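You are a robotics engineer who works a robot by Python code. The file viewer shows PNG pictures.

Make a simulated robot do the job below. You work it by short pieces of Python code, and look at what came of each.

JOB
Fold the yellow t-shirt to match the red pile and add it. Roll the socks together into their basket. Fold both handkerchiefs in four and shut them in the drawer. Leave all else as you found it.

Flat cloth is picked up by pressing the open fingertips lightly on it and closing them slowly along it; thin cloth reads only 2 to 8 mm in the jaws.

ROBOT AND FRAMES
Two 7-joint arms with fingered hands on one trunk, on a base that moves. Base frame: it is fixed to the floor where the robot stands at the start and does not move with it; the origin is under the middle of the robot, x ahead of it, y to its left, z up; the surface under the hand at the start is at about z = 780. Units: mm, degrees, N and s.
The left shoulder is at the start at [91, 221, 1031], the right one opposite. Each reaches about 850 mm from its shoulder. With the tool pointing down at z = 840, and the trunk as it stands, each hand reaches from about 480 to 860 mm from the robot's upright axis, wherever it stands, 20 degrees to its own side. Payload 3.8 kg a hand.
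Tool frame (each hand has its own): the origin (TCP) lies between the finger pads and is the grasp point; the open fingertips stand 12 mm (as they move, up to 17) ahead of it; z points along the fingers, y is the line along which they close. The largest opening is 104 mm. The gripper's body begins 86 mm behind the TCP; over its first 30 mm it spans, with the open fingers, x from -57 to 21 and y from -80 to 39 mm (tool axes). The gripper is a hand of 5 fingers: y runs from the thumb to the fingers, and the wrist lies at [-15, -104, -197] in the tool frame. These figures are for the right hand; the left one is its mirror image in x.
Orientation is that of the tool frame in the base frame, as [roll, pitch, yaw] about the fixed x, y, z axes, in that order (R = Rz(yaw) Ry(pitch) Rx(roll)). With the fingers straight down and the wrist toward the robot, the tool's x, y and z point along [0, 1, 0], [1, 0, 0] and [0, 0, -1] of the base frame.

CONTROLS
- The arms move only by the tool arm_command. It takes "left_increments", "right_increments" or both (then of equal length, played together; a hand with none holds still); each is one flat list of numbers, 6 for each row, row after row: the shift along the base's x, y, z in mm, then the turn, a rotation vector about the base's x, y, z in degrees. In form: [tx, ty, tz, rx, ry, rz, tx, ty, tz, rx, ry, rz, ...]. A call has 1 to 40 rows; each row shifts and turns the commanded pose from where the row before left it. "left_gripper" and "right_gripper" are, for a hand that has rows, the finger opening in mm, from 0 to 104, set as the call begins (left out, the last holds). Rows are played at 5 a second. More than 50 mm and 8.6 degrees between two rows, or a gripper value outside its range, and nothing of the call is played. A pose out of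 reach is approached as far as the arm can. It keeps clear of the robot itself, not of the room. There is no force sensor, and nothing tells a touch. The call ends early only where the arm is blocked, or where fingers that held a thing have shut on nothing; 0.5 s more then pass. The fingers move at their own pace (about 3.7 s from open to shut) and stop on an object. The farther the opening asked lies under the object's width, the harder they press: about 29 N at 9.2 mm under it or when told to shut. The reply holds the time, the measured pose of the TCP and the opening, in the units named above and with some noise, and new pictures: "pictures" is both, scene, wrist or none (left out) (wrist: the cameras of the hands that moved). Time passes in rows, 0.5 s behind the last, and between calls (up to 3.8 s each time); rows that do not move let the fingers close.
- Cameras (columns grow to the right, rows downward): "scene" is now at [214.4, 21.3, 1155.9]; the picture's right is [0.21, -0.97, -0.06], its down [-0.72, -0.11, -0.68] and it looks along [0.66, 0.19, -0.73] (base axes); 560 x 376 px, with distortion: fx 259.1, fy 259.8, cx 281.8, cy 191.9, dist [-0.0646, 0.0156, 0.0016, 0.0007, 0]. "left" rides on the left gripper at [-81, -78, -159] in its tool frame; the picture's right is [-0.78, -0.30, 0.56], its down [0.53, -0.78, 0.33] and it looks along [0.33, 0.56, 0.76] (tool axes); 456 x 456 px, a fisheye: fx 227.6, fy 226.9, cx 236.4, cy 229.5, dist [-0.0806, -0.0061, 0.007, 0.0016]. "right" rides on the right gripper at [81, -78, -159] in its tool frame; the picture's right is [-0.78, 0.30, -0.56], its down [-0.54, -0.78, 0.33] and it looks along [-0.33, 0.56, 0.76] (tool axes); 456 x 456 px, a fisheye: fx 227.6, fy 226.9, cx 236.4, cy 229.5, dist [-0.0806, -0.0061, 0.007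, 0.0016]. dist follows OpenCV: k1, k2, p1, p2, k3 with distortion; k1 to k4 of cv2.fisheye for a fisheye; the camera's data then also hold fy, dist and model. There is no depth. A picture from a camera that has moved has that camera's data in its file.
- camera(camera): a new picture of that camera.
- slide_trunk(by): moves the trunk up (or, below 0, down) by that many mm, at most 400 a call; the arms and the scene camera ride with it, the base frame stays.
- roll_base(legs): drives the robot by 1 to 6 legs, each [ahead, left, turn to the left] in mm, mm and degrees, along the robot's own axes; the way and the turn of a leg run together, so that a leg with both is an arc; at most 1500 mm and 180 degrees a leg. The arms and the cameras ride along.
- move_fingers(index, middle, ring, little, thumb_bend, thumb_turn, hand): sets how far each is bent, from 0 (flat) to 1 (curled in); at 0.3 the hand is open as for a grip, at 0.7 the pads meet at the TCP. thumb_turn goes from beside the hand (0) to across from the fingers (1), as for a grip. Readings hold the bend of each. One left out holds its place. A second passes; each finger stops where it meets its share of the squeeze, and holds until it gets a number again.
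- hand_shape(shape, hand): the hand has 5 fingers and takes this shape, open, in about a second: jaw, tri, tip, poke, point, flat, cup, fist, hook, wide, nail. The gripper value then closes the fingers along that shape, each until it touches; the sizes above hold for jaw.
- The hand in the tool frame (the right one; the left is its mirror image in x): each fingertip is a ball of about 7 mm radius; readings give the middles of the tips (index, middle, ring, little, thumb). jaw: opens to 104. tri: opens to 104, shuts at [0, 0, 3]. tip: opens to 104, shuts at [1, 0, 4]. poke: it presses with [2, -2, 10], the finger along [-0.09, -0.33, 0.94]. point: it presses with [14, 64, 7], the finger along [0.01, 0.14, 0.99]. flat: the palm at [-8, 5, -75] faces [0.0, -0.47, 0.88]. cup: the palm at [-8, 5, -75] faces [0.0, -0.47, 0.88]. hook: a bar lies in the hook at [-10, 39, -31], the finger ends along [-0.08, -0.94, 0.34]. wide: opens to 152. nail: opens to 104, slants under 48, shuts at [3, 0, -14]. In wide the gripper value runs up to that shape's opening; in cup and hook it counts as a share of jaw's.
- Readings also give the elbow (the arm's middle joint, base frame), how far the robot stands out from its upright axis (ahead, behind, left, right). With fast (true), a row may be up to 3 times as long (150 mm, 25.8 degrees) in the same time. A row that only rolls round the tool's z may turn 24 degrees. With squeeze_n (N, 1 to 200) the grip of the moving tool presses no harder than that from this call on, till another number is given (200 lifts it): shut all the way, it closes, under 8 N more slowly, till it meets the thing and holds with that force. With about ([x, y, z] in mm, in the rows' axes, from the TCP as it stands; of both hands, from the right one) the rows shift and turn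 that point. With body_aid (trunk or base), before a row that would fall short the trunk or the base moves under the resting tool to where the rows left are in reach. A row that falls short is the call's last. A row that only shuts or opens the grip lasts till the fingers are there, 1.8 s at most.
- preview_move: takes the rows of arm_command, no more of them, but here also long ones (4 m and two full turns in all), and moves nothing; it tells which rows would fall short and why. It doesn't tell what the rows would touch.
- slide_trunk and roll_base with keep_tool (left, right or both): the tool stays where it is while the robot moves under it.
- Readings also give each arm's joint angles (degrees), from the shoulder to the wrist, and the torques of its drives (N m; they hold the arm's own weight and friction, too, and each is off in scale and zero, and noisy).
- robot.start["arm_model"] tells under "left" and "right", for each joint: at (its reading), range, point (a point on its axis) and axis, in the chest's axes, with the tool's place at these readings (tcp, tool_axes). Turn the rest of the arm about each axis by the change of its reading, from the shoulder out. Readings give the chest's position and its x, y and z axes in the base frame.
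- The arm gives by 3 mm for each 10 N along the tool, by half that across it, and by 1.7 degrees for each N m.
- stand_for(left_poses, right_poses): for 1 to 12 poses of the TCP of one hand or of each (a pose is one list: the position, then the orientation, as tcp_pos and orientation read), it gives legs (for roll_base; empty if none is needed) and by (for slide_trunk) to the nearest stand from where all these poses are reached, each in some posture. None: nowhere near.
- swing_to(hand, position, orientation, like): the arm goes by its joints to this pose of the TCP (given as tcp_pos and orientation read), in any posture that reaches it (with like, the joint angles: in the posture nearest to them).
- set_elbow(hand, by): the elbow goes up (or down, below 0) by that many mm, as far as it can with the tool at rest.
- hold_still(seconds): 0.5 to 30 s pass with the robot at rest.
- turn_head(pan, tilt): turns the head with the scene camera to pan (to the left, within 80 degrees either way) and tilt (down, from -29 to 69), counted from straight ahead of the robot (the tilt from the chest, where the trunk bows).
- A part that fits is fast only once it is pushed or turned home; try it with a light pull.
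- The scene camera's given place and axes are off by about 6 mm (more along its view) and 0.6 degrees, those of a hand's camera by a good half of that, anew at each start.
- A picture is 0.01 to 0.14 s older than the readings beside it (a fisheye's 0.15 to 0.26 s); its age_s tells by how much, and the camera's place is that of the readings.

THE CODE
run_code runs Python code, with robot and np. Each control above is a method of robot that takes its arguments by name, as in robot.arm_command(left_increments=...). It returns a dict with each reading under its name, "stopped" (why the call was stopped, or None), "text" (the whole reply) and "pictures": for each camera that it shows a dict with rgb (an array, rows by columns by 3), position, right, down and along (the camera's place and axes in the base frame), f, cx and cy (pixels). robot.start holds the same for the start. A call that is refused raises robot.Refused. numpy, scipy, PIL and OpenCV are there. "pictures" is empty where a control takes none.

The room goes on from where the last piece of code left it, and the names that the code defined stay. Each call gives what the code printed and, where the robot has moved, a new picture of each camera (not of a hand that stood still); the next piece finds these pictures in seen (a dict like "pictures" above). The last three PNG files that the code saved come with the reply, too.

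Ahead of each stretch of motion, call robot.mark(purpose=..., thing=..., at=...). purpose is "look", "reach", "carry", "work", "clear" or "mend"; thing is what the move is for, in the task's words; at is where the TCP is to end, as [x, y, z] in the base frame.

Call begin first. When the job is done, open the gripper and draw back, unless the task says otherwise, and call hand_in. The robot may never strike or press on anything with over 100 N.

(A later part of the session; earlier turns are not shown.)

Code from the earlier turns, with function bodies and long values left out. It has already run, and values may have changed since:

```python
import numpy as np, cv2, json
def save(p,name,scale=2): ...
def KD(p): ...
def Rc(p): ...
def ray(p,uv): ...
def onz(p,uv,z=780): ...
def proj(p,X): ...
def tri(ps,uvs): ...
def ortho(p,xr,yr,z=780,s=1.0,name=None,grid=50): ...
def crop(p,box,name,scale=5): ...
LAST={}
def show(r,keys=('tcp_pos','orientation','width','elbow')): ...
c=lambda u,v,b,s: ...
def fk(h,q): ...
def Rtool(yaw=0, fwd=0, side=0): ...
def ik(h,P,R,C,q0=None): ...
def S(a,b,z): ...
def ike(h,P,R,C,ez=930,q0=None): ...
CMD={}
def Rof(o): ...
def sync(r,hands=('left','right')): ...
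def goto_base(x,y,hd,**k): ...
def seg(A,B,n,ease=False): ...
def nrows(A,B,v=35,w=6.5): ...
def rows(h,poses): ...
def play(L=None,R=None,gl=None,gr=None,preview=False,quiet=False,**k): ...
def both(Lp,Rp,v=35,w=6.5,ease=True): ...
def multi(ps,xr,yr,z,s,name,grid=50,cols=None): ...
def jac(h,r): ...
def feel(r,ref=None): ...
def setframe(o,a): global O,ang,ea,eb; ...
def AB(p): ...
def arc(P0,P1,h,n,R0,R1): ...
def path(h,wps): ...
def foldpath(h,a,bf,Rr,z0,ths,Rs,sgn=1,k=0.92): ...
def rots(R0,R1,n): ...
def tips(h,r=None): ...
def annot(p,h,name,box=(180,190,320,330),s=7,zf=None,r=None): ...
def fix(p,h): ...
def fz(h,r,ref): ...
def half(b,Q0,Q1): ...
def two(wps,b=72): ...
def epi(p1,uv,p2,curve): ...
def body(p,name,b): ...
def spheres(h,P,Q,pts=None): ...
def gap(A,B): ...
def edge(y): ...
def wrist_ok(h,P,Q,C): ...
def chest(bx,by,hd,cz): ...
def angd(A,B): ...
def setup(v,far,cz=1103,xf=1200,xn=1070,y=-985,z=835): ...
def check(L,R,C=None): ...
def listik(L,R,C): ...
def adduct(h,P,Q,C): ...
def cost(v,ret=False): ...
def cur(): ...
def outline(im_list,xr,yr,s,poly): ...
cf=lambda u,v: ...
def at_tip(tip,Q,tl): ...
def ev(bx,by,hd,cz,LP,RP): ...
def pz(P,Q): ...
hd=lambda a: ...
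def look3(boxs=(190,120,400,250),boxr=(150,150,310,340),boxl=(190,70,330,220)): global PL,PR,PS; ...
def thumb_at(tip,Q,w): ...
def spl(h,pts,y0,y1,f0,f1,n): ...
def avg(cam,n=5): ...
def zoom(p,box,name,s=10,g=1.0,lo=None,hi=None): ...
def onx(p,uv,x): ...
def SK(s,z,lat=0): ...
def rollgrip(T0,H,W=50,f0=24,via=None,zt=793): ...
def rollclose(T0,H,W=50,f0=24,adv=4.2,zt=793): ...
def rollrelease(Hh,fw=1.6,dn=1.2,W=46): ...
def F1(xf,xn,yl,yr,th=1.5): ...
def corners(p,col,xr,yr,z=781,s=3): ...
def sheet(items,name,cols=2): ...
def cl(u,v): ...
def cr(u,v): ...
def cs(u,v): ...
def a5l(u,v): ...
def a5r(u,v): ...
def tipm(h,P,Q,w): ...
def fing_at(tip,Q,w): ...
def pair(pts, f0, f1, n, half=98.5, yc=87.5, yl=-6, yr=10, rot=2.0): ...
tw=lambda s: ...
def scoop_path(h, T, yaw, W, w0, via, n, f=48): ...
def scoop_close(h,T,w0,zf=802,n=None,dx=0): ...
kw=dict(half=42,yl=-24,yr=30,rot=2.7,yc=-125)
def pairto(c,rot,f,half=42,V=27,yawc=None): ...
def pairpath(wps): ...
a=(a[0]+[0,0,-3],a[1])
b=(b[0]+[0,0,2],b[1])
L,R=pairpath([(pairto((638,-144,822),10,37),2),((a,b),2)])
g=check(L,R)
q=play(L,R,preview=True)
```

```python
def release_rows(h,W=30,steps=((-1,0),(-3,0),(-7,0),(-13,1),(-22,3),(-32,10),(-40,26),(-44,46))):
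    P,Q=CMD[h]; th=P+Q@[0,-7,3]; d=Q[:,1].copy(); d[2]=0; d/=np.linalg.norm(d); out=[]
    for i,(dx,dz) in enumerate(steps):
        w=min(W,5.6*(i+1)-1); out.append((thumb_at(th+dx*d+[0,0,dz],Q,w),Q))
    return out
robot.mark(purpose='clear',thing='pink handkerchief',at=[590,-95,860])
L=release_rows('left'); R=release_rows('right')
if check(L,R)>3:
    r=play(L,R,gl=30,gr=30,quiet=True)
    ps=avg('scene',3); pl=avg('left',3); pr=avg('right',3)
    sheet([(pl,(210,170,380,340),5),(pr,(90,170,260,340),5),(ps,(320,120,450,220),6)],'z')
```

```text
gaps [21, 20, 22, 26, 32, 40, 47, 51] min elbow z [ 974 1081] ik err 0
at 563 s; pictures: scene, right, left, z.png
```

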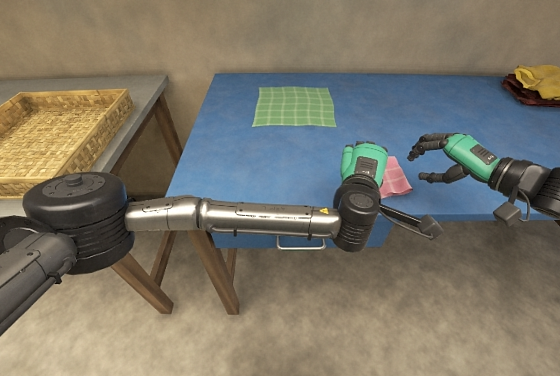

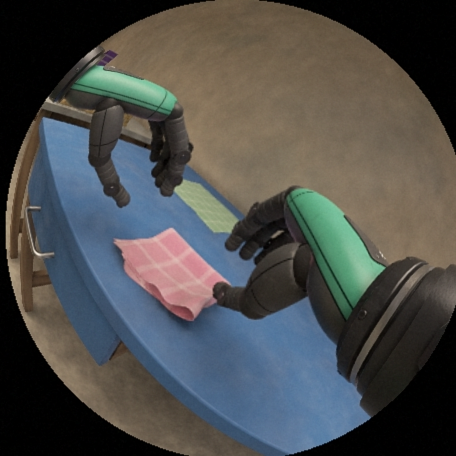

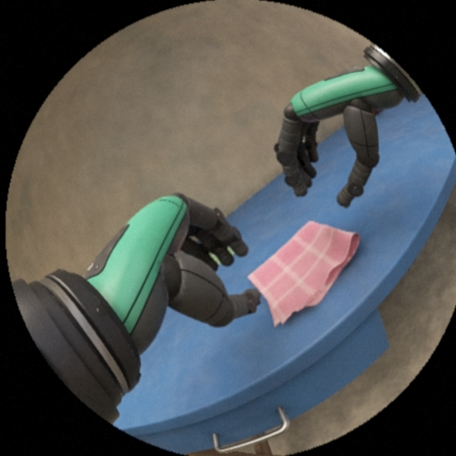

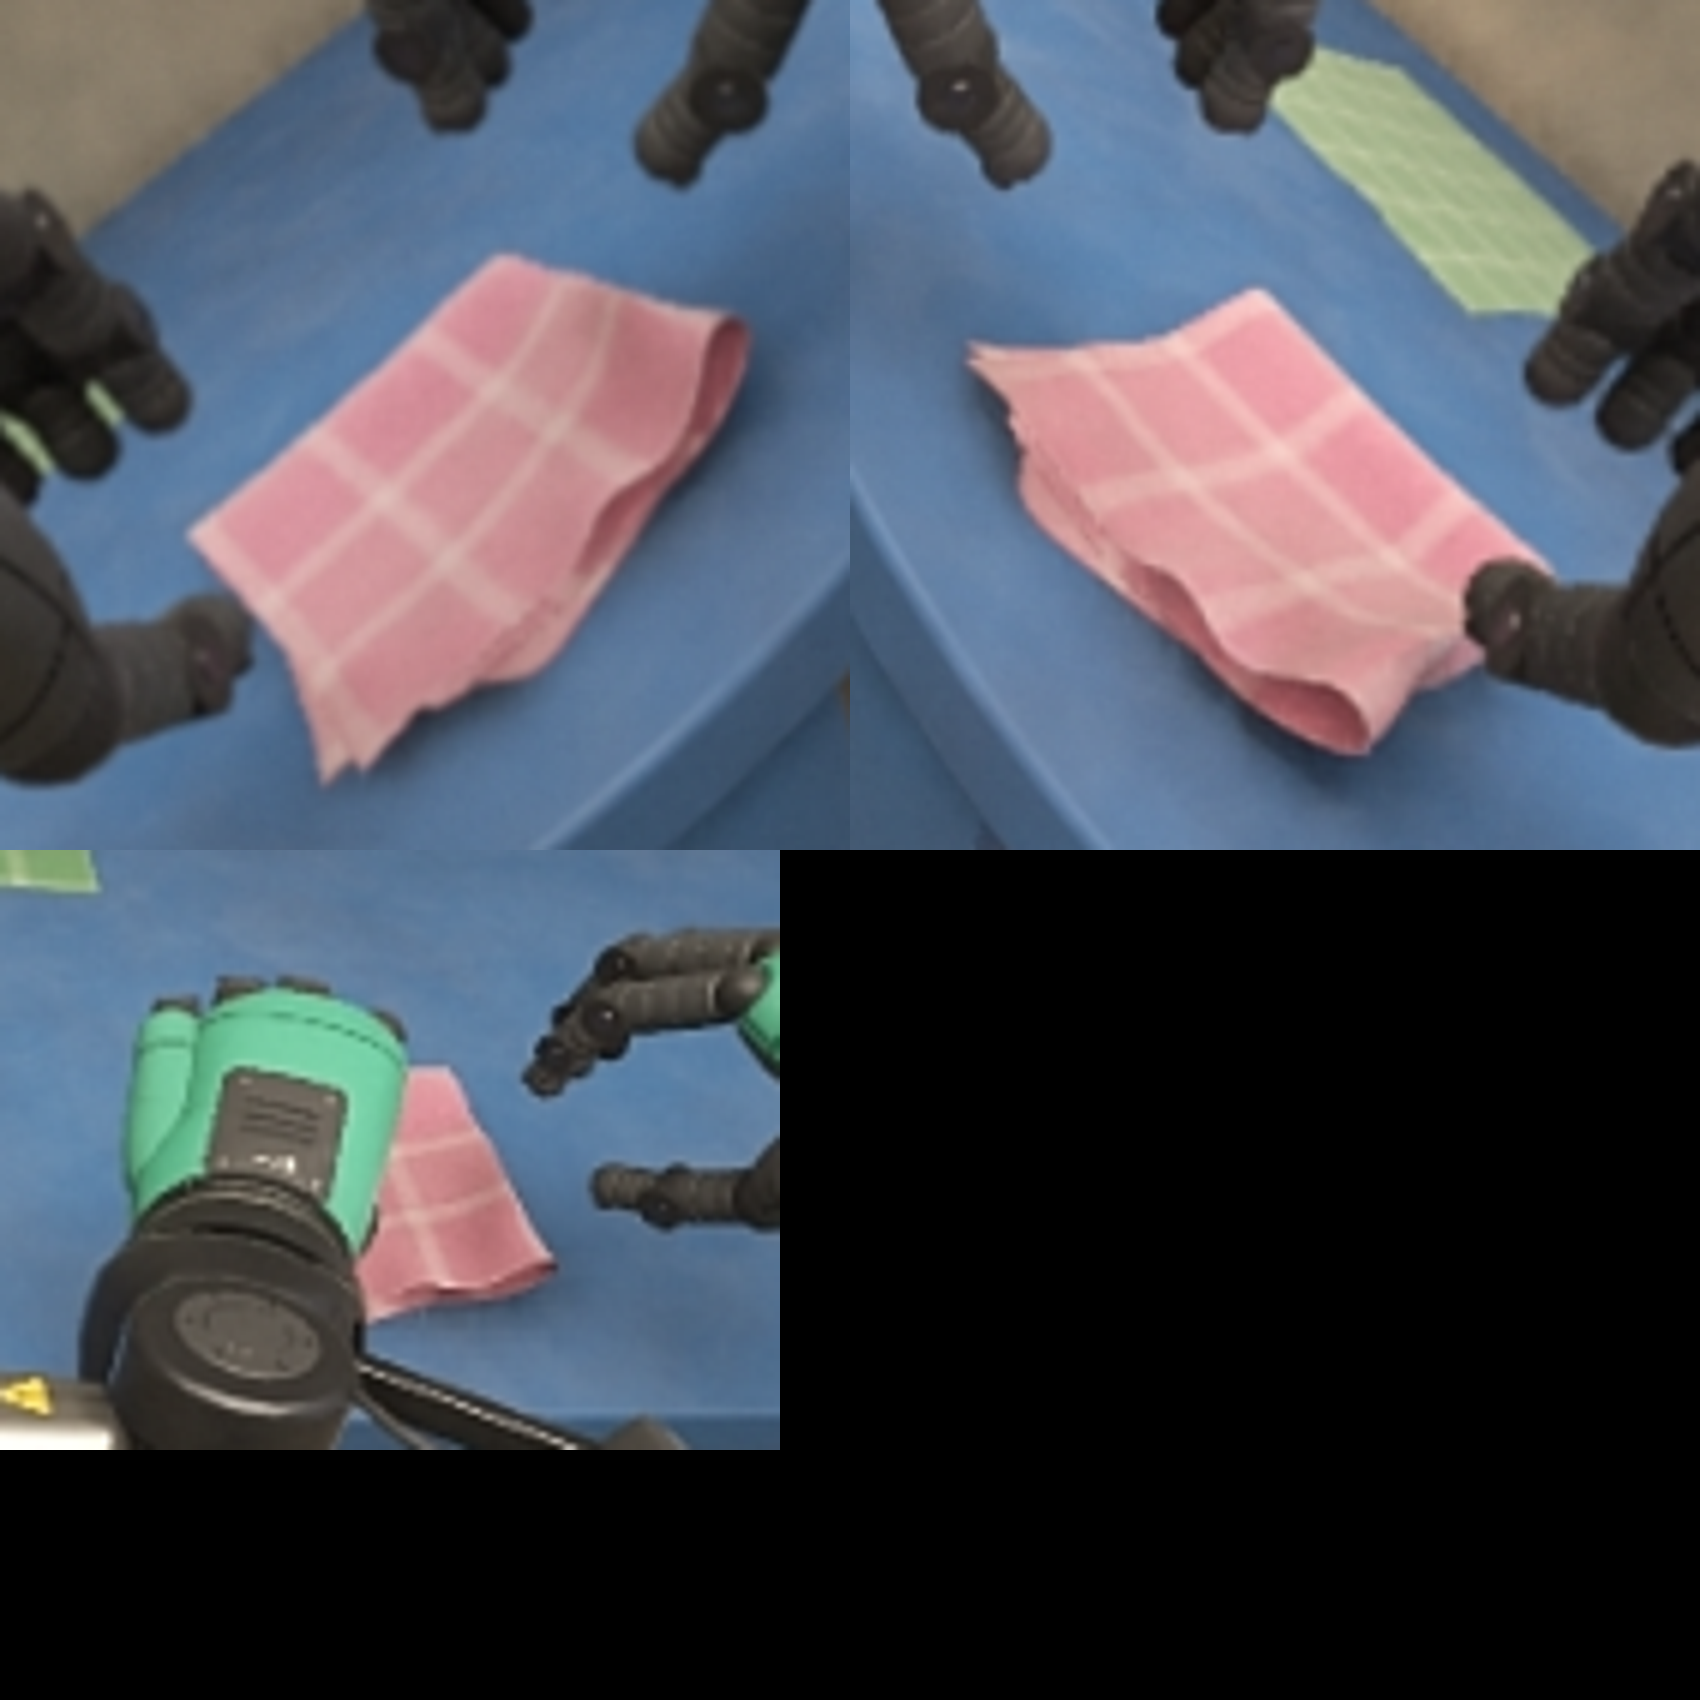

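```python
ps=avg('scene',4)
print(corners(ps,'green',(820,1160),(-120,230)))
multi([ps],(820,1160),(-120,230),781,2.0,'m',cols=1)
Qa=Rtool(-6,40,0); Qb=Rtool(10,40,0)
for bx in (88,):
    ev(bx,53,2.4,1104,[(thumb_at([885,155,790],Qa,56),Qa),(thumb_at([610,225,790],Qa,56),Qa)],[(thumb_at([895,-48,790],Qb,56),Qb),(thumb_at([618,22,790],Qb,56),Qb)])
```

```text
({'FL': (np.float64(1115.2), np.float64(181.5)), 'FR': (np.float64(1121.5), np.float64(-67.5)), 'NL': (np.float64(856.8), np.float64(177.8)), 'NR': (np.float64(865.8), np.float64(-73.5))}, 66109)
--- 88 53 2.4 1104
l [910.12780393 152.35896138 815.11709347] [ 82.  12. -90.  42. -16. -23. 102.] e 0 w 16 ad -6 el [420. 318. 999.]
l [635.12780393 222.35896138 815.11709347] [ 72.  62. -96. 124. -26. -57. 103.] e 0 w 269 ad -56 el [ 276.  526. 1013.]
r [919.88236432 -43.61256783 815.11709347] [ 79.  20. -83.  47. -18. -19.  98.] e 0 w 23 ad -14 el [ 431. -226.  990.]
r [642.88236432  26.38743217 815.11709347] [ 64.  44. -88. 119. -24. -68.  93.] e 0 w 248 ad -38 el [ 358. -337.  957.]
at 563 s; pictures: m.png
```

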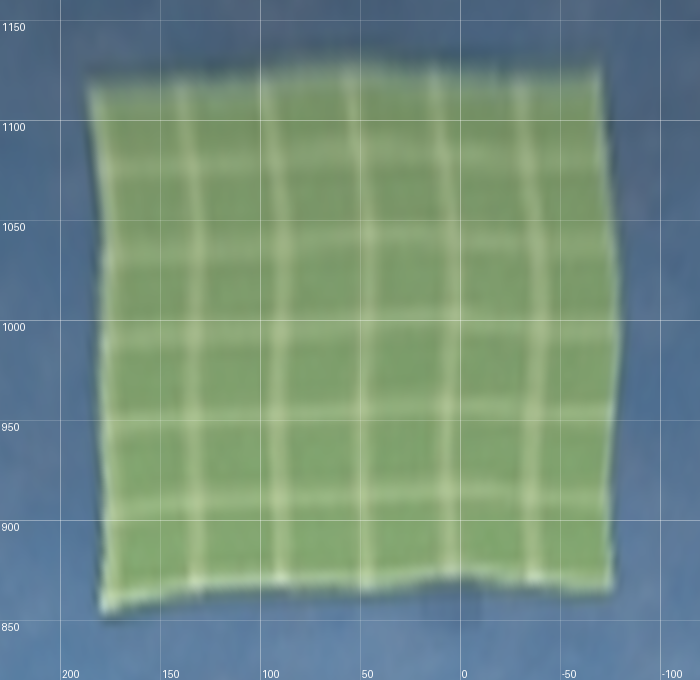

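```python
robot.mark(purpose='reach',thing='green handkerchief',at=[922,151,820])
r=goto_base(95,53.5,2.4)
W=56; TL=np.array([897,154,806.]); TR=np.array([903,-46,806.])
PL=thumb_at(TL,Qa,W); PR=thumb_at(TR,Qb,W)
yl=np.degrees(np.arctan2(CMD['left'][1][1,1],CMD['left'][1][0,1])); yr=np.degrees(np.arctan2(CMD['right'][1][1,1],CMD['right'][1][0,1])); print(yl,yr)
L=spl('left',[(790,60,870),PL+[-15,-8,10],PL],yl,-6,39,40,11)
R=spl('right',[(760,-165,880),PR+[-20,-16,14],PR],yr,10,39,40,11)
g=check(L,R); q=play(L,R,preview=True)
if g>3 and 'every row' in q['text']:
    r=play(L,R,gl=W,gr=W,quiet=True); ref2=dict(LAST); print(tips('left')[4],tips('right')[4])
    pl=avg('left',2); pr=avg('right',2)
    annot(pl,'left','al',box=(200,220,340,360),s=5,zf=781); annot(pr,'right','ar',box=(140,220,280,360),s=5,zf=781)
```

```text
t 565.0 stopped: None
  left [669.0, -97.1, 864.5] [140.8, 0.0, 73.8] 30.2 [427.9, 298.1, 992.1]
  right [691.0, -207.6, 869.7] [140.8, -0.2, 128.0] 31.0 [253.8, -446.0, 1092.1]
  base [96.6, 56.1, 2.2] chest [125.2, 54.8, 1104.5] [-180.0, 277.0]
-16.2 37.83688475216739
gaps [55, 58, 61, 61, 60, 57, 52, 44, 36, 25, 14] min elbow z [996 939] ik err 0
every row is in reach
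left fingertips at the last pose, as now bent (base frame): [[940.0, 144.0, 843.0], [942.0, 160.0, 843.0], [941.0, 177.0, 846.0], [936.0, 192.0, 857.0], [906.0, 153.0, 815.0]]
right fingertips at the last pose, as now bent (base frame): [[945.0, -33.0, 843.0], [949.0, -49.0, 844.0], [949.0, -65.0, 845.0], [945.0, -82.0, 857.0], [912.0, -45.0, 815.0]]
[895.78806003 153.2613778  806.03142341] [902.99347036 -46.22614754 808.41240791]
at 569 s; pictures: scene, right, left, al.png, ar.png
```

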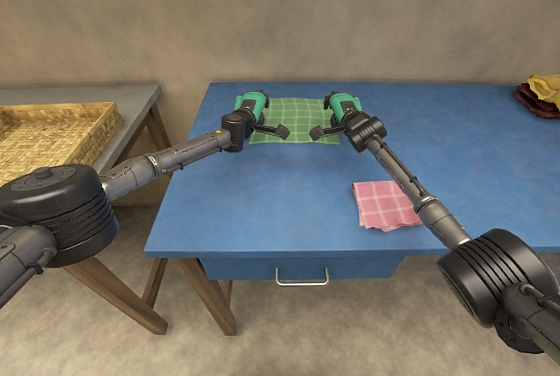

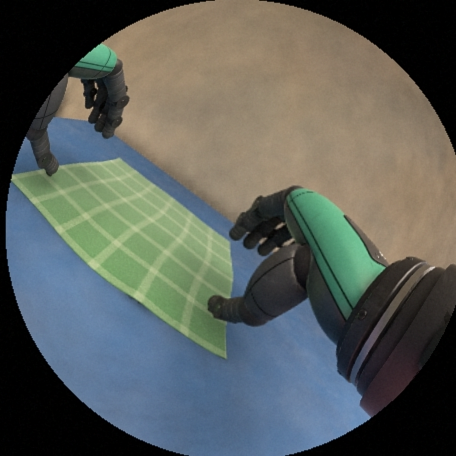

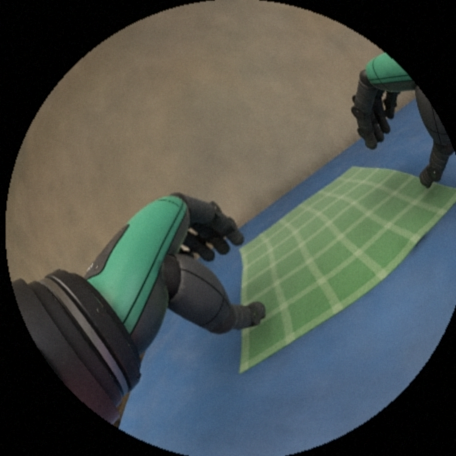

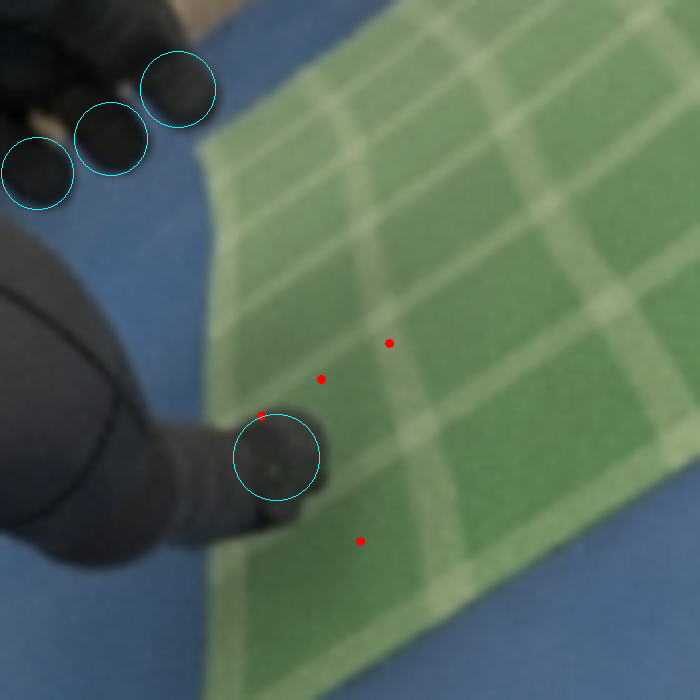

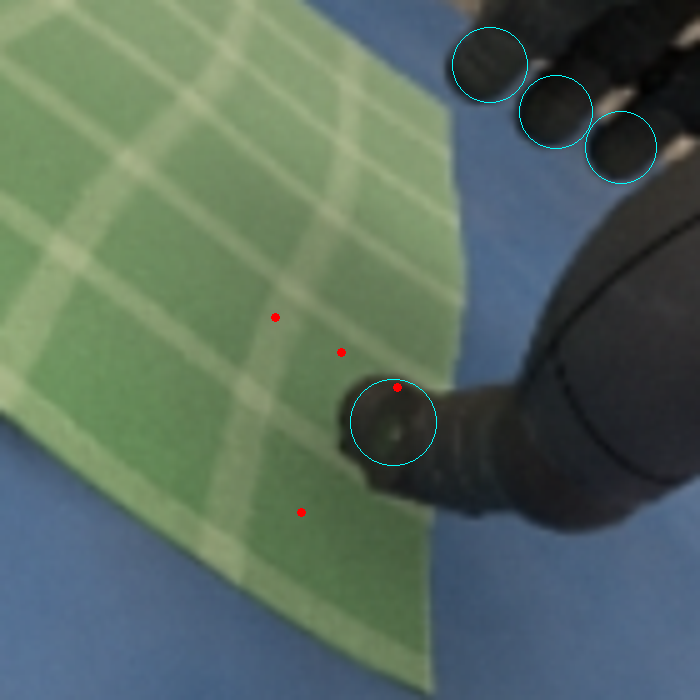

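```python
TL=np.array([902,154,791.]); TR=np.array([909,-46,791.])
L=path('left',[(thumb_at(TL+[0,0,6],Qa,W),Qa,1),(thumb_at(TL,Qa,W),Qa,2)]); R=path('right',[(thumb_at(TR+[0,0,6],Qb,W),Qb,1),(thumb_at(TR,Qb,W),Qb,2)])
r=play(L,R,quiet=True); feel(r,ref2); print(tips('left')[4],tips('right')[4])
pl=avg('left',2); pr=avg('right',2)
sheet([(pl,(200,240,340,380),5),(pr,(140,240,280,380),5),(pr,(0,120,110,230),6),(pl,(346,120,456,230),6)],'z')
```

```text
left cmd [927.1 151.4 816.1] err [-1.1  0.1  0.8] w 54.2 tipz [  3.4   4.1   0.1 -13.    3.1] tau [15.32, -0.59, 4.51, 1.09, -0.23, -0.24, -0.01] F~[12.3 -2.3 -4.4]
right cmd [933.9 -41.6 816.1] err [-1.   0.3  2.8] w 54.2 tipz [  3.7   4.2   1.1 -12.1   2.7] tau [15.62, 0.8, 1.44, 6.11, -0.16, 0.54, -0.11] F~[ 2.9 -0.1  1.1]
[900.548296   154.41052551 791.2763858 ] [908.48902881 -45.31390114 794.69704392]
at 570 s; pictures: scene, right, left, z.png
```

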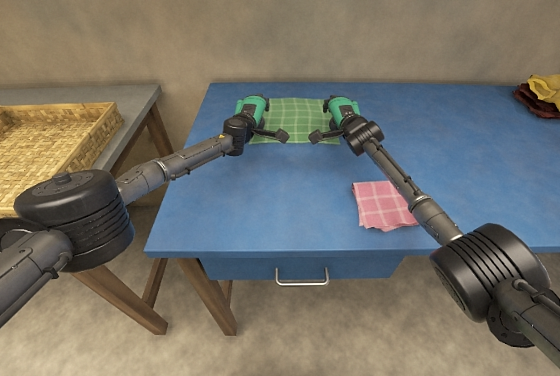

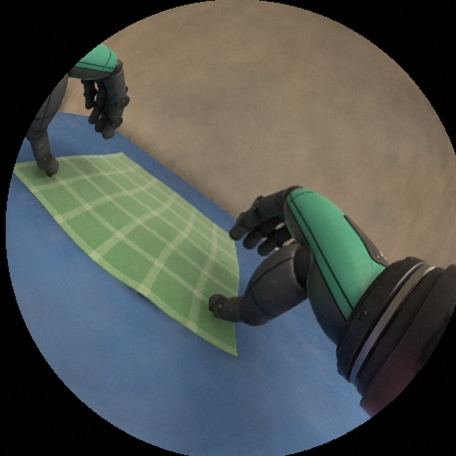

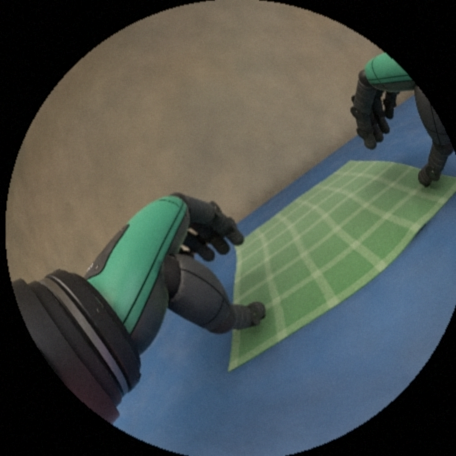

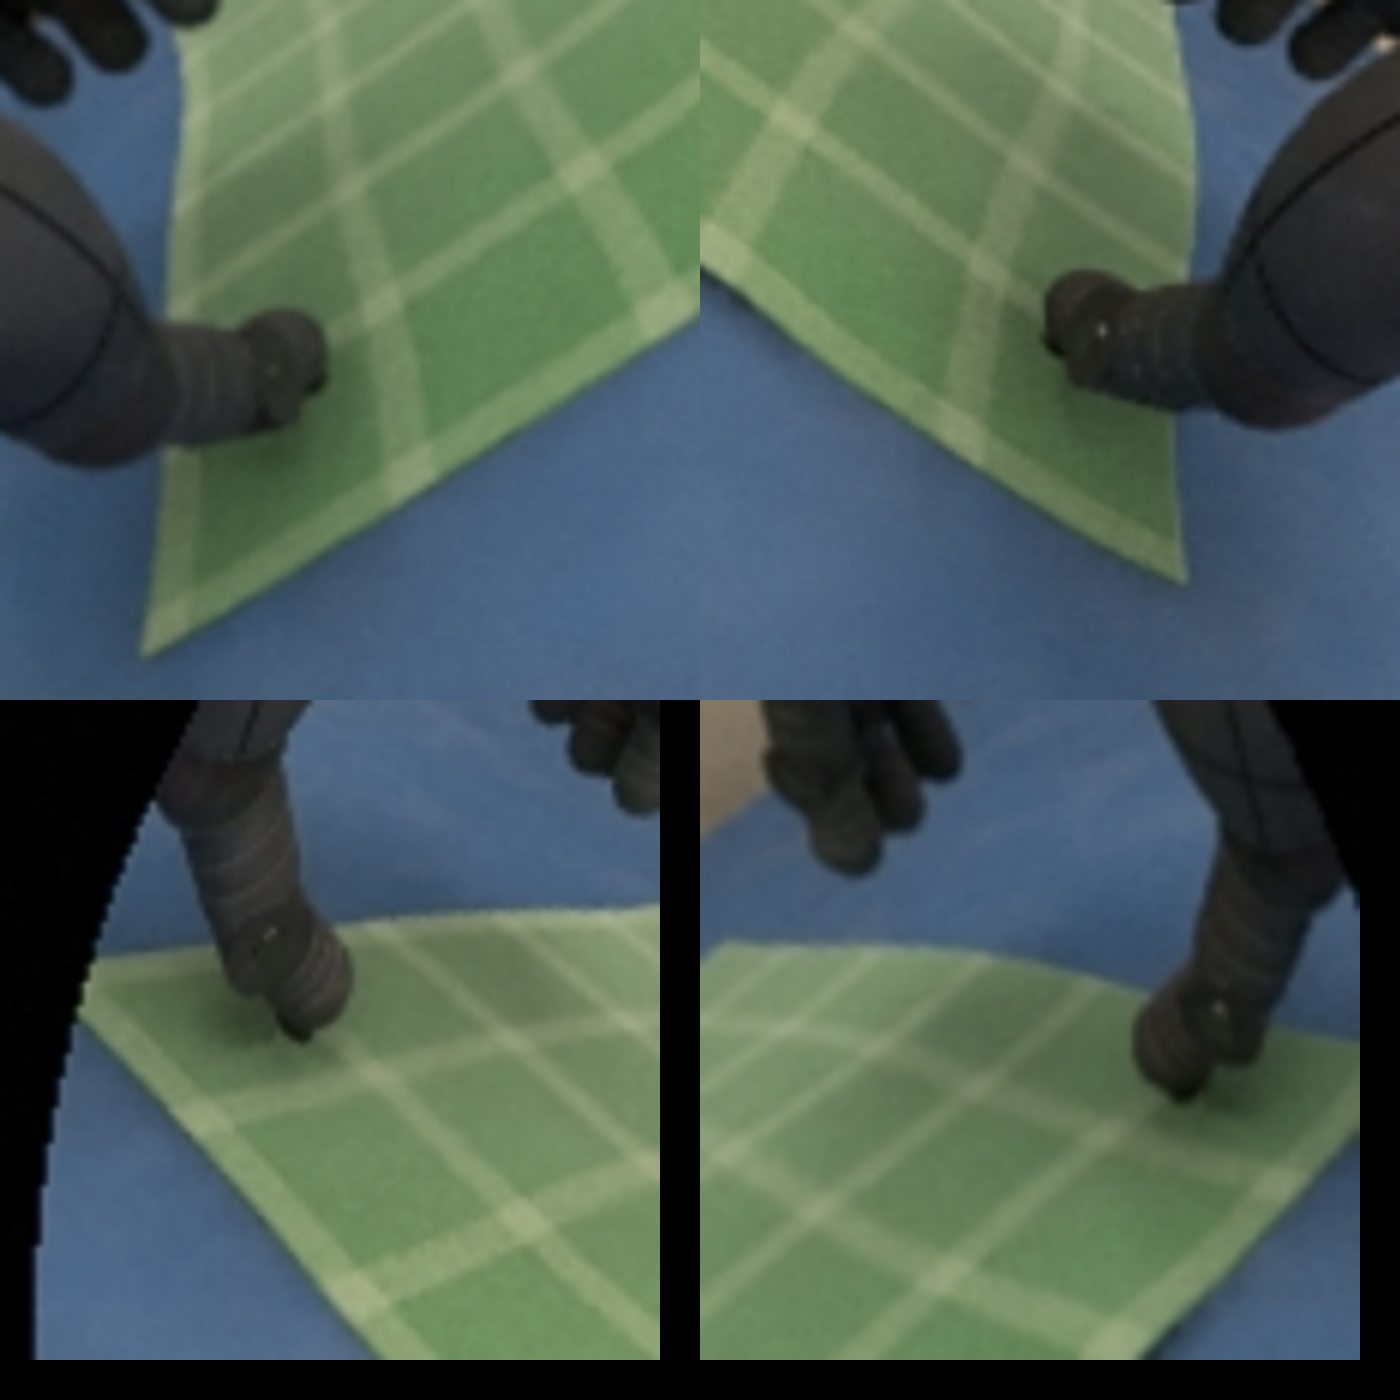

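```python
robot.mark(purpose='work',thing='green handkerchief',at=[550,228,815])
def drag_rows(A,B,n,Q0,Q1,W):
    return [(thumb_at(A+(B-A)*s,q,W),q) for s,(_,q) in zip(np.arange(1,n+1)/n,seg((A,Q0),(B,Q1),n))]
TL=np.array([902,154,788.5]); TR=np.array([909,-46,790.5]); d=np.array([-60,26,0.])
L=[(thumb_at(TL,Qa,W),Qa)]+drag_rows(TL,TL+d,3,Qa,Qa,W); R=[(thumb_at(TR,Qb,W),Qb)]+drag_rows(TR,TR+d,3,Qb,Qb,W)
r=play(L,R,quiet=True); feel(r,ref2); print(tips('left')[4],tips('right')[4])
pl=avg('left',2); pr=avg('right',2)
sheet([(pl,(200,240,340,380),5),(pr,(140,240,280,380),5)],'z')
```

```text
left cmd [867.1 177.4 813.6] err [-2.  -0.6  3.5] w 54.8 tipz [  3.4   4.1   0.1 -13.    3. ] tau [11.82, 0.03, 5.09, 1.2, -0.19, 0.01, -0.07] F~[ 9.2 -1.7 -0.3]
right cmd [873.9 -15.6 815.6] err [ 0.  -0.8  4.2] w 56.0 tipz [  3.7   4.2   1.1 -12.1   2. ] tau [11.96, 0.77, 1.48, 6.0, -0.15, 0.38, -0.11] F~[11.2  1.3  1.4]
[840.2851257  179.81030663 792.13282019] [847.99142568 -21.49072265 794.95426959]
at 571 s; pictures: scene, right, left, z.png
```

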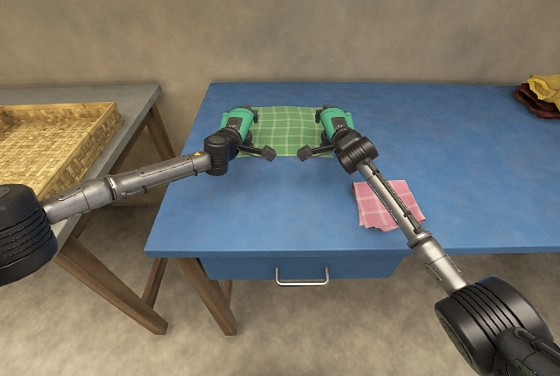

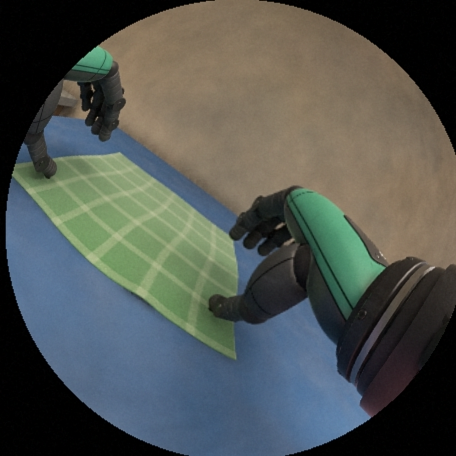

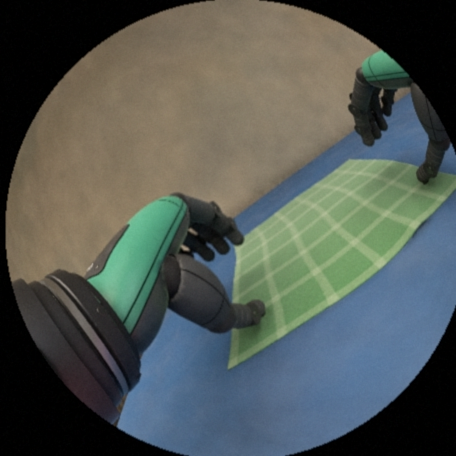

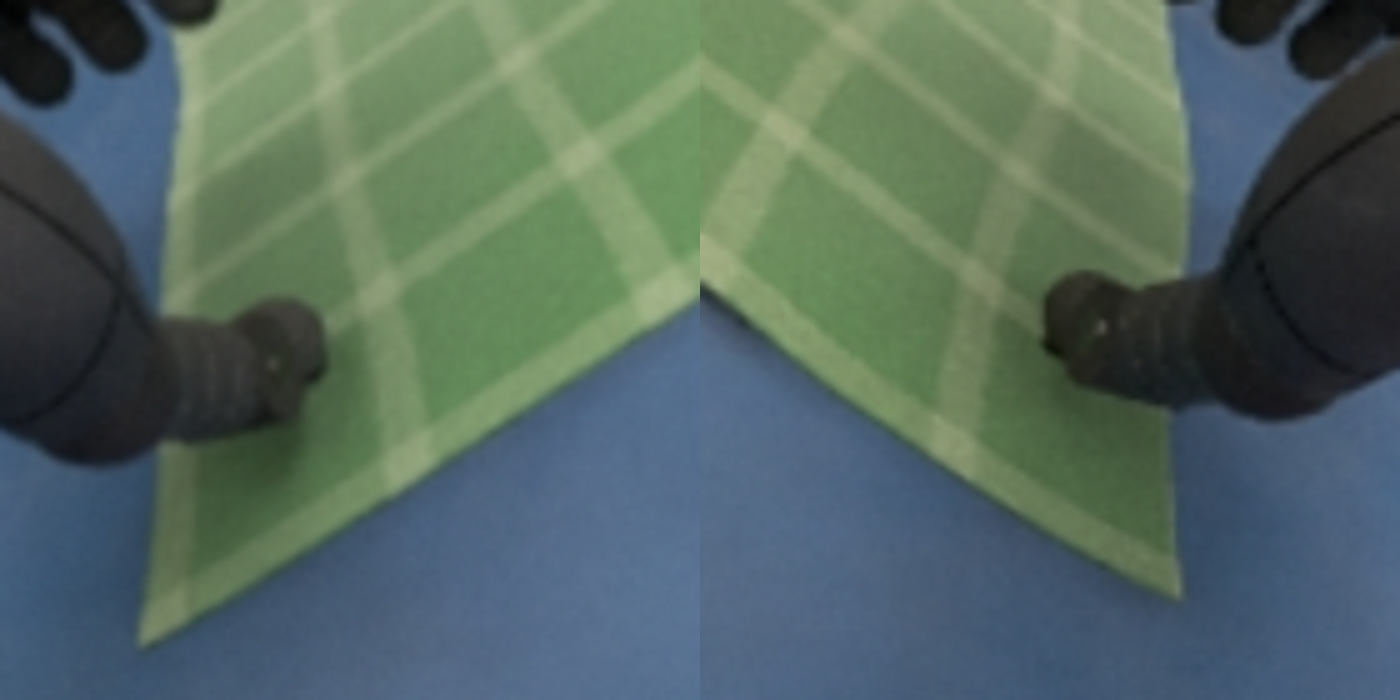

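```python
A=TL+d; B=TR+d
A1=np.array([745,220,789.]); B1=A1+[7.5,-200,1.]
A2=np.array([632,228,789.]); B2=A2+[9,-200,0.3]
L=drag_rows(A,A1,4,Qa,Qa,W)+drag_rows(A1,A2,4,Qa,Qa,W); R=drag_rows(B,B1,4,Qb,Qb,W)+drag_rows(B1,B2,4,Qb,Qb,W)
g=check(L,R); q=play(L,R,preview=True)
if g>3 and 'every row' in q['text']:
    r=play(L,R,quiet=True); feel(r,ref2); print(tips('left')[4],tips('right')[4])
    cmdz=(CMD['left'][0][2],CMD['right'][0][2])
    r=goto_base(12,52.5,2.3); print(tips('left')[4],tips('right')[4],cmdz)
    ps=avg('scene',3); pl=avg('left',2); pr=avg('right',2)
    multi([ps,pl,pr],(480,600),(-40,280),781,3.5,'m',cols=1,grid=20)
```

```text
gaps [14, 14, 14, 14, 14, 14, 14, 14] min elbow z [992 809] ik err 0
every row is in reach
left fingertips at the last pose, as now bent (base frame): [[685.0, 217.0, 834.0], [687.0, 233.0, 834.0], [686.0, 250.0, 837.0], [681.0, 266.0, 849.0], [632.0, 228.0, 790.0]]
right fingertips at the last pose, as now bent (base frame): [[693.0, 43.0, 835.0], [696.0, 27.0, 835.0], [697.0, 10.0, 837.0], [693.0, -6.0, 848.0], [639.0, 28.0, 791.0]]
left cmd [657.1 225.4 814.1] err [-1.5 -0.4  3.7] w 56.8 tipz [  3.4   4.1   0.1 -13.    3.3] tau [6.17, 2.05, 5.01, 1.95, -0.13, -0.03, -0.03] F~[16.8 -4.7 -1.2]
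right cmd [665.9  32.4 814.4] err [-0.4  0.3  3.8] w 56.0 tipz [  3.7   4.2   1.1 -12.1   3.1] tau [3.93, 0.35, 0.61, 5.72, -0.3, 0.23, -0.18] F~[24.3  5.9  2.1]
[629.48055173 227.64500932 791.37863842] [640.56384701  27.91972462 792.7711337 ]
t 574.5 stopped: None
  left [573.5, 220.4, 817.7] [140.1, -0.2, 83.9] 56.5 [203.0, 521.0, 1005.8]
  right [582.7, 28.1, 818.1] [140.1, 0.4, 99.9] 56.0 [139.0, -225.1, 813.1]
  base [12.9, 49.2, 2.2] chest [40.9, 51.8, 1104.7] [-180.0, 277.0]
[548.00219359 221.3048389  791.85211547] [557.66813916  23.34862858 792.75990504] (np.float64(814.117093473229), np.float64(814.417093473229))
at 575 s; pictures: scene, right, left, m.png
```

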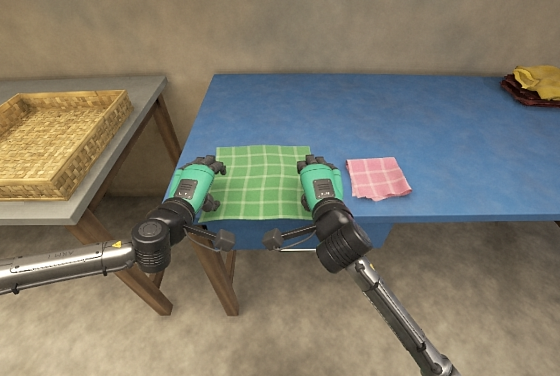

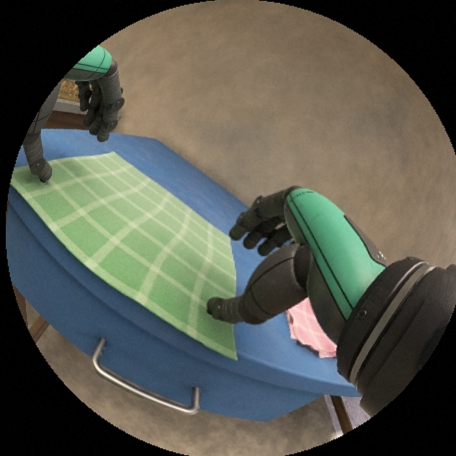

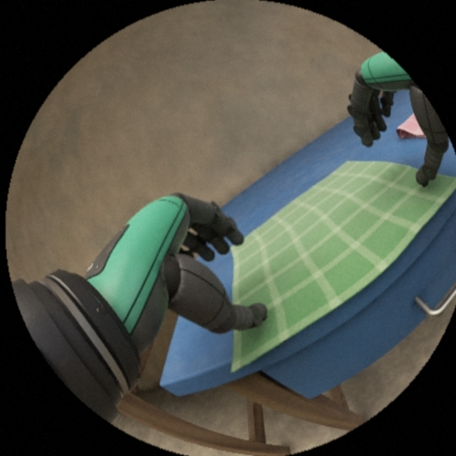

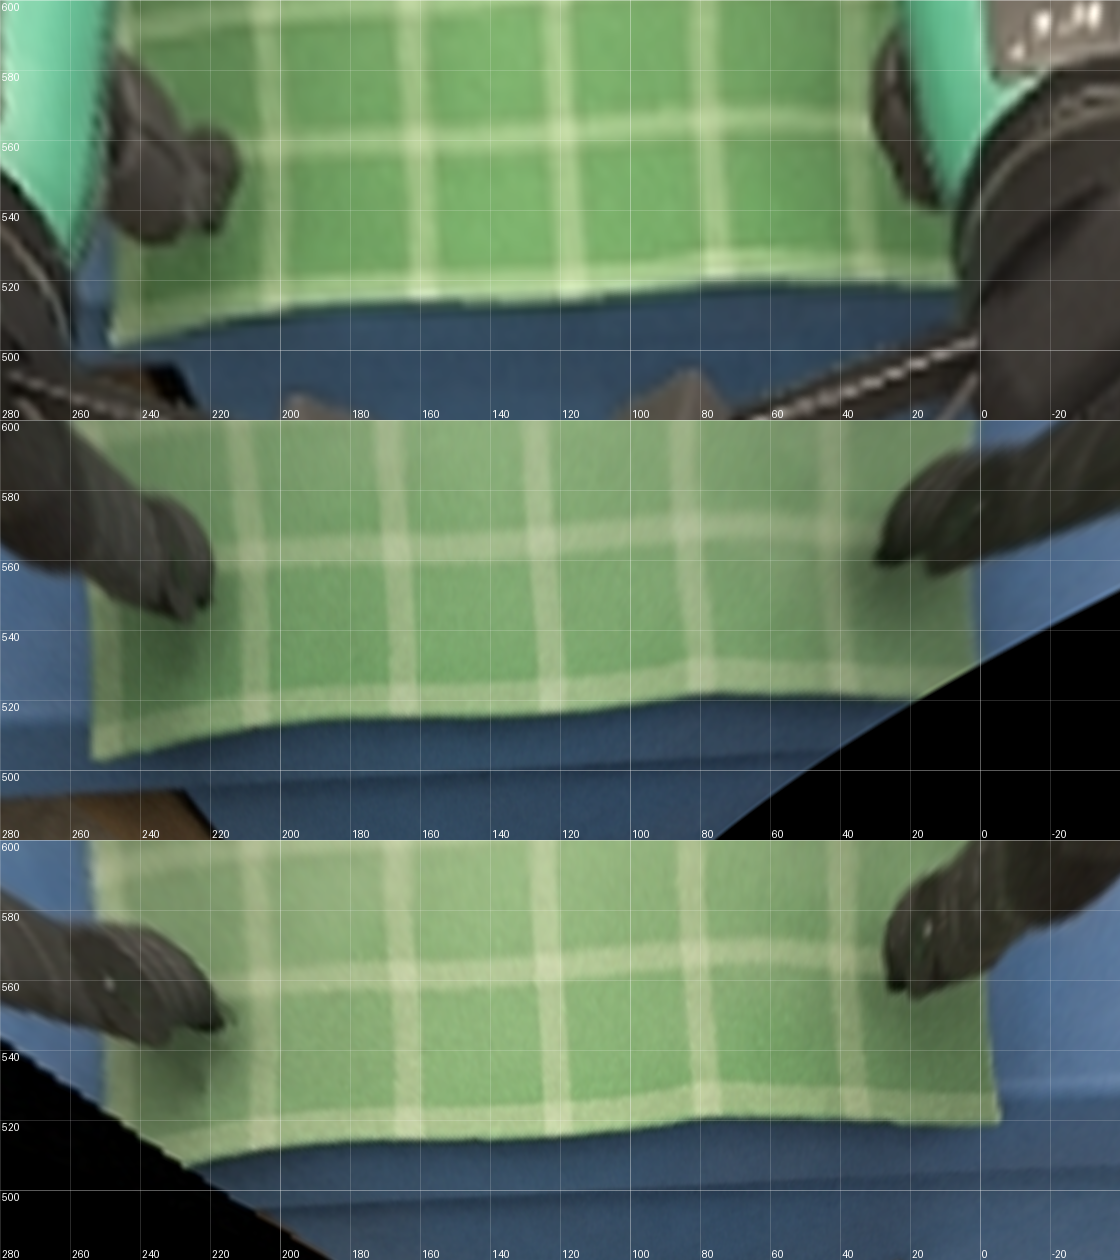

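```python
r=robot.set_elbow(hand='right',by=140); show(r)
L=seg(CMD['left'],(CMD['left'][0]+[-17,0,0],CMD['left'][1]),2); R=seg(CMD['right'],(CMD['right'][0]+[-17,0,0],CMD['right'][1]),2)
r=play(L,R,quiet=True); feel(r); print(tips('left')[4],tips('right')[4])
ps=avg('scene',3); pl=avg('left',2); pr=avg('right',2)
multi([ps,pl,pr],(470,560),(-40,280),779,3.5,'m',cols=1,grid=20)
```

```text
t 576.3 stopped: None
  left [573.8, 220.3, 817.5] [140.2, -0.2, 83.9] 56.3 [203.0, 521.0, 1005.8]
  right [583.4, 27.3, 817.5] [140.3, 0.4, 99.6] 55.7 [283.8, -331.9, 950.1]
  base [13.2, 49.2, 2.2] chest [41.8, 51.6, 1104.5] [-180.0, 277.0]
left cmd [556.5 220.4 817.7] err [ 0.4  0.8 -1.1] w 55.4 tipz [  3.4   4.1   0.1 -13.    3.6] tau [6.07, 1.93, 5.76, 2.5, -0.5, -0.06, 0.11] 
right cmd [565.7  28.1 818.1] err [ 1.   0.2 -0.4] w 56.8 tipz [  3.7   4.2   1.1 -12.1   3.1] tau [8.47, 1.71, 4.94, 3.73, -0.83, 0.04, -0.07] 
[532.37229986 223.6646719  791.21580574] [541.57276203  23.57790707 792.44898516]
at 578 s; pictures: scene, right, left, m.png
```

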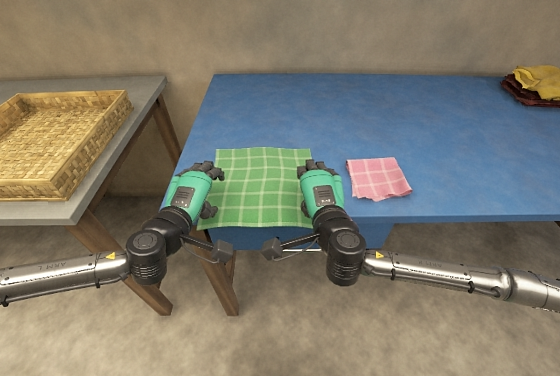

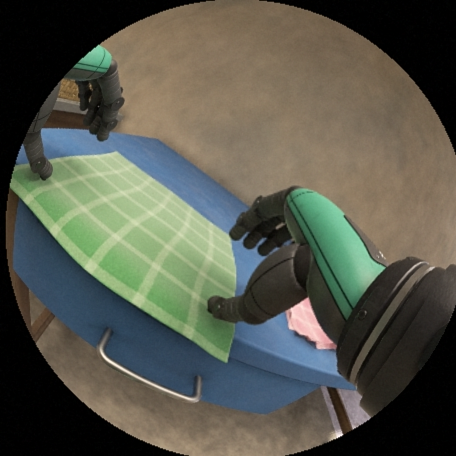

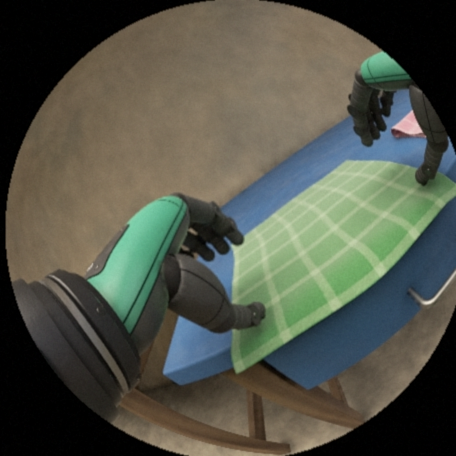

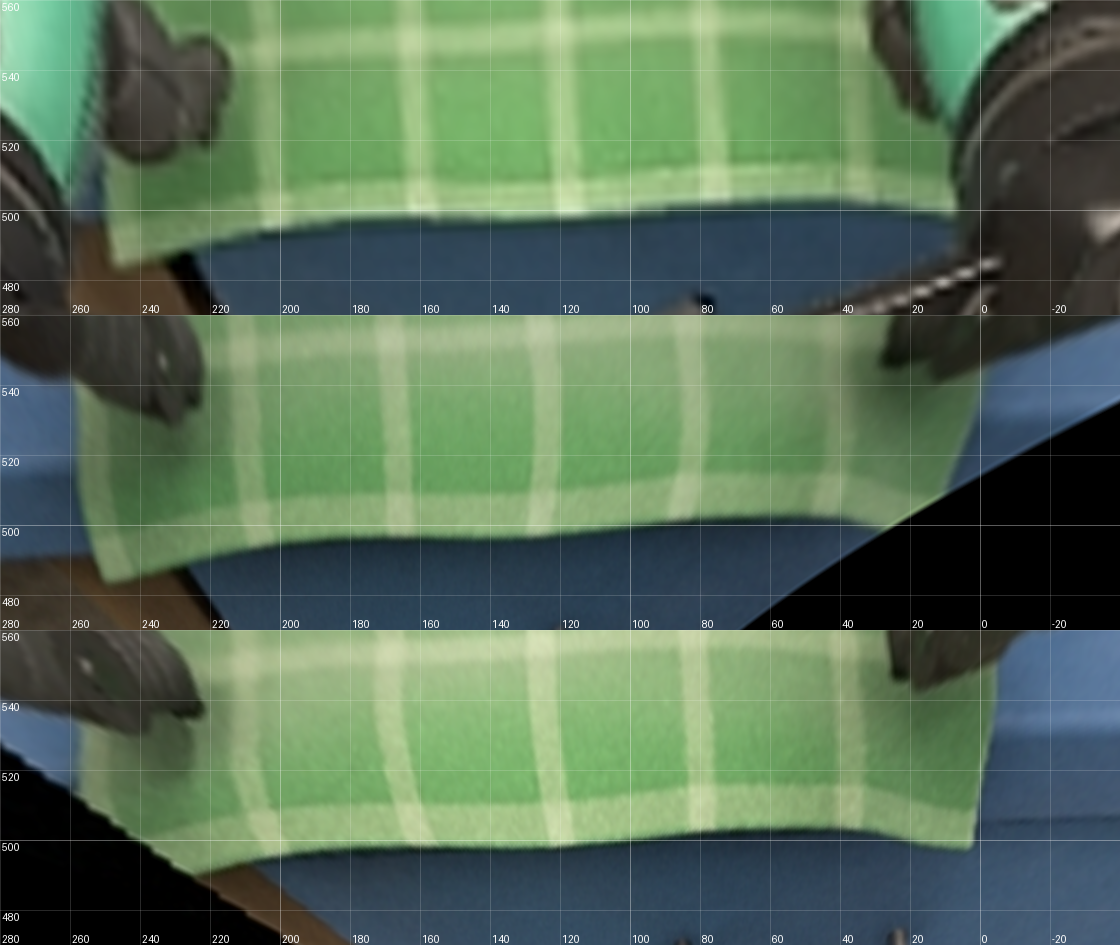

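```python
robot.mark(purpose='reach',thing='green handkerchief',at=[527,227,778])
r=play([(CMD['left'][0]+[-6,0,20],CMD['left'][1])],[(CMD['right'][0]+[-6,0,20],CMD['right'][1])],quiet=True); feel(r)
off={'left':np.array([1.5,0.4,-3.6]),'right':np.array([0.4,-0.3,-3.7])}
for h in off: CMD[h]=(CMD[h][0]+off[h],CMD[h][1])
feel(r)
TL=np.array([505.5,228,750.]); TR=np.array([516,24,750.])
L=scoop_path('left',TL,-6,W,56,[(485,228,806),(464,230,778),(478,230,751)],8)
R=scoop_path('right',TR,10,W,56,[(495,22,806),(474,19,778),(488,20,751)],8)
g=check(L,R); q=play(L,R,preview=True)
if g>3 and 'every row' in q['text']:
    r=play(L,R,quiet=True); ref2=dict(LAST); feel(r); print(tips('left').round(),tips('right').round())
    ps=avg('scene',3); pl=avg('left',3); pr=avg('right',3)
    sheet([(pl,(170,190,330,350),5),(pr,(140,190,300,350),5),(pr,(10,80,170,200),5),(pl,(296,80,456,200),5)],'z')
```

```text
left cmd [550.5 220.4 837.7] err [ 1.2  0.4 -1.8] w 56.3 tipz [  3.4   4.1   0.1 -13.    3.2] tau [6.91, 1.53, 6.81, 2.49, -0.68, -0.14, 0.04] 
right cmd [559.7  28.1 838.1] err [ 0.1  0.3 -1.3] w 57.1 tipz [  3.7   4.2   1.1 -12.1   3.1] tau [9.27, 2.25, 5.83, 4.45, -1.29, 0.01, 0.0] 
left cmd [552.  220.8 834.1] err [-0.3  0.   1.8] w 56.3 tipz [  3.4   4.1   0.1 -13.    3.2] tau [6.91, 1.53, 6.81, 2.49, -0.68, -0.14, 0.04] 
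right cmd [560.1  27.8 834.4] err [-0.3  0.6  2.4] w 57.1 tipz [  3.7   4.2   1.1 -12.1   3.1] tau [9.27, 2.25, 5.83, 4.45, -1.29, 0.01, 0.0] 
left [([512, 809], [566, 855]), ([496, 808], [549, 855]), ([481, 804], [532, 853]), ([466, 787], [517, 837]), ([466, 767], [516, 818]), ([477, 751], [525, 803]), ([491, 750], [539, 802]), ([505, 750], [553, 802])]
right [([521, 809], [574, 855]), ([505, 808], [557, 855]), ([490, 803], [541, 852]), ([476, 786], [526, 836]), ([477, 766], [526, 817]), ([488, 751], [535, 803]), ([502, 750], [549, 802]), ([516, 750], [564, 802])]
gaps [16, 19, 22, 26, 27, 27, 25, 21] min elbow z [984 923] ik err 0
every row is in reach
left fingertips at the last pose, as now bent (base frame): [[552.0, 217.0, 804.0], [553.0, 234.0, 804.0], [552.0, 250.0, 807.0], [546.0, 267.0, 817.0], [504.0, 228.0, 752.0]]
right fingertips at the last pose, as now bent (base frame): [[562.0, 38.0, 804.0], [565.0, 21.0, 804.0], [565.0, 5.0, 806.0], [560.0, -12.0, 816.0], [515.0, 24.0, 752.0]]
left cmd [526.9 225.8 778.4] err [-1.1  0.2  2.9] w 56.0 tipz [  3.4   4.1   0.1 -13.    3.2] tau [5.9, 2.84, 5.86, 3.35, -0.67, -0.48, 0.03] 
right cmd [537.2  27.7 778.4] err [-0.9  0.4  3.1] w 57.1 tipz [  3.7   4.2   1.1 -12.1   3.1] tau [8.68, 2.14, 5.18, 5.15, -1.2, -0.31, -0.1] 
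[[551. 217. 805.]
 [553. 234. 804.]
 [552. 250. 807.]
 [545. 267. 817.]
 [505. 229. 753.]] [[561.  38. 805.]
 [565.  21. 805.]
 [565.   6. 807.]
 [559. -11. 817.]
 [515.  24. 753.]]
at 581 s; pictures: scene, right, left, z.png
```

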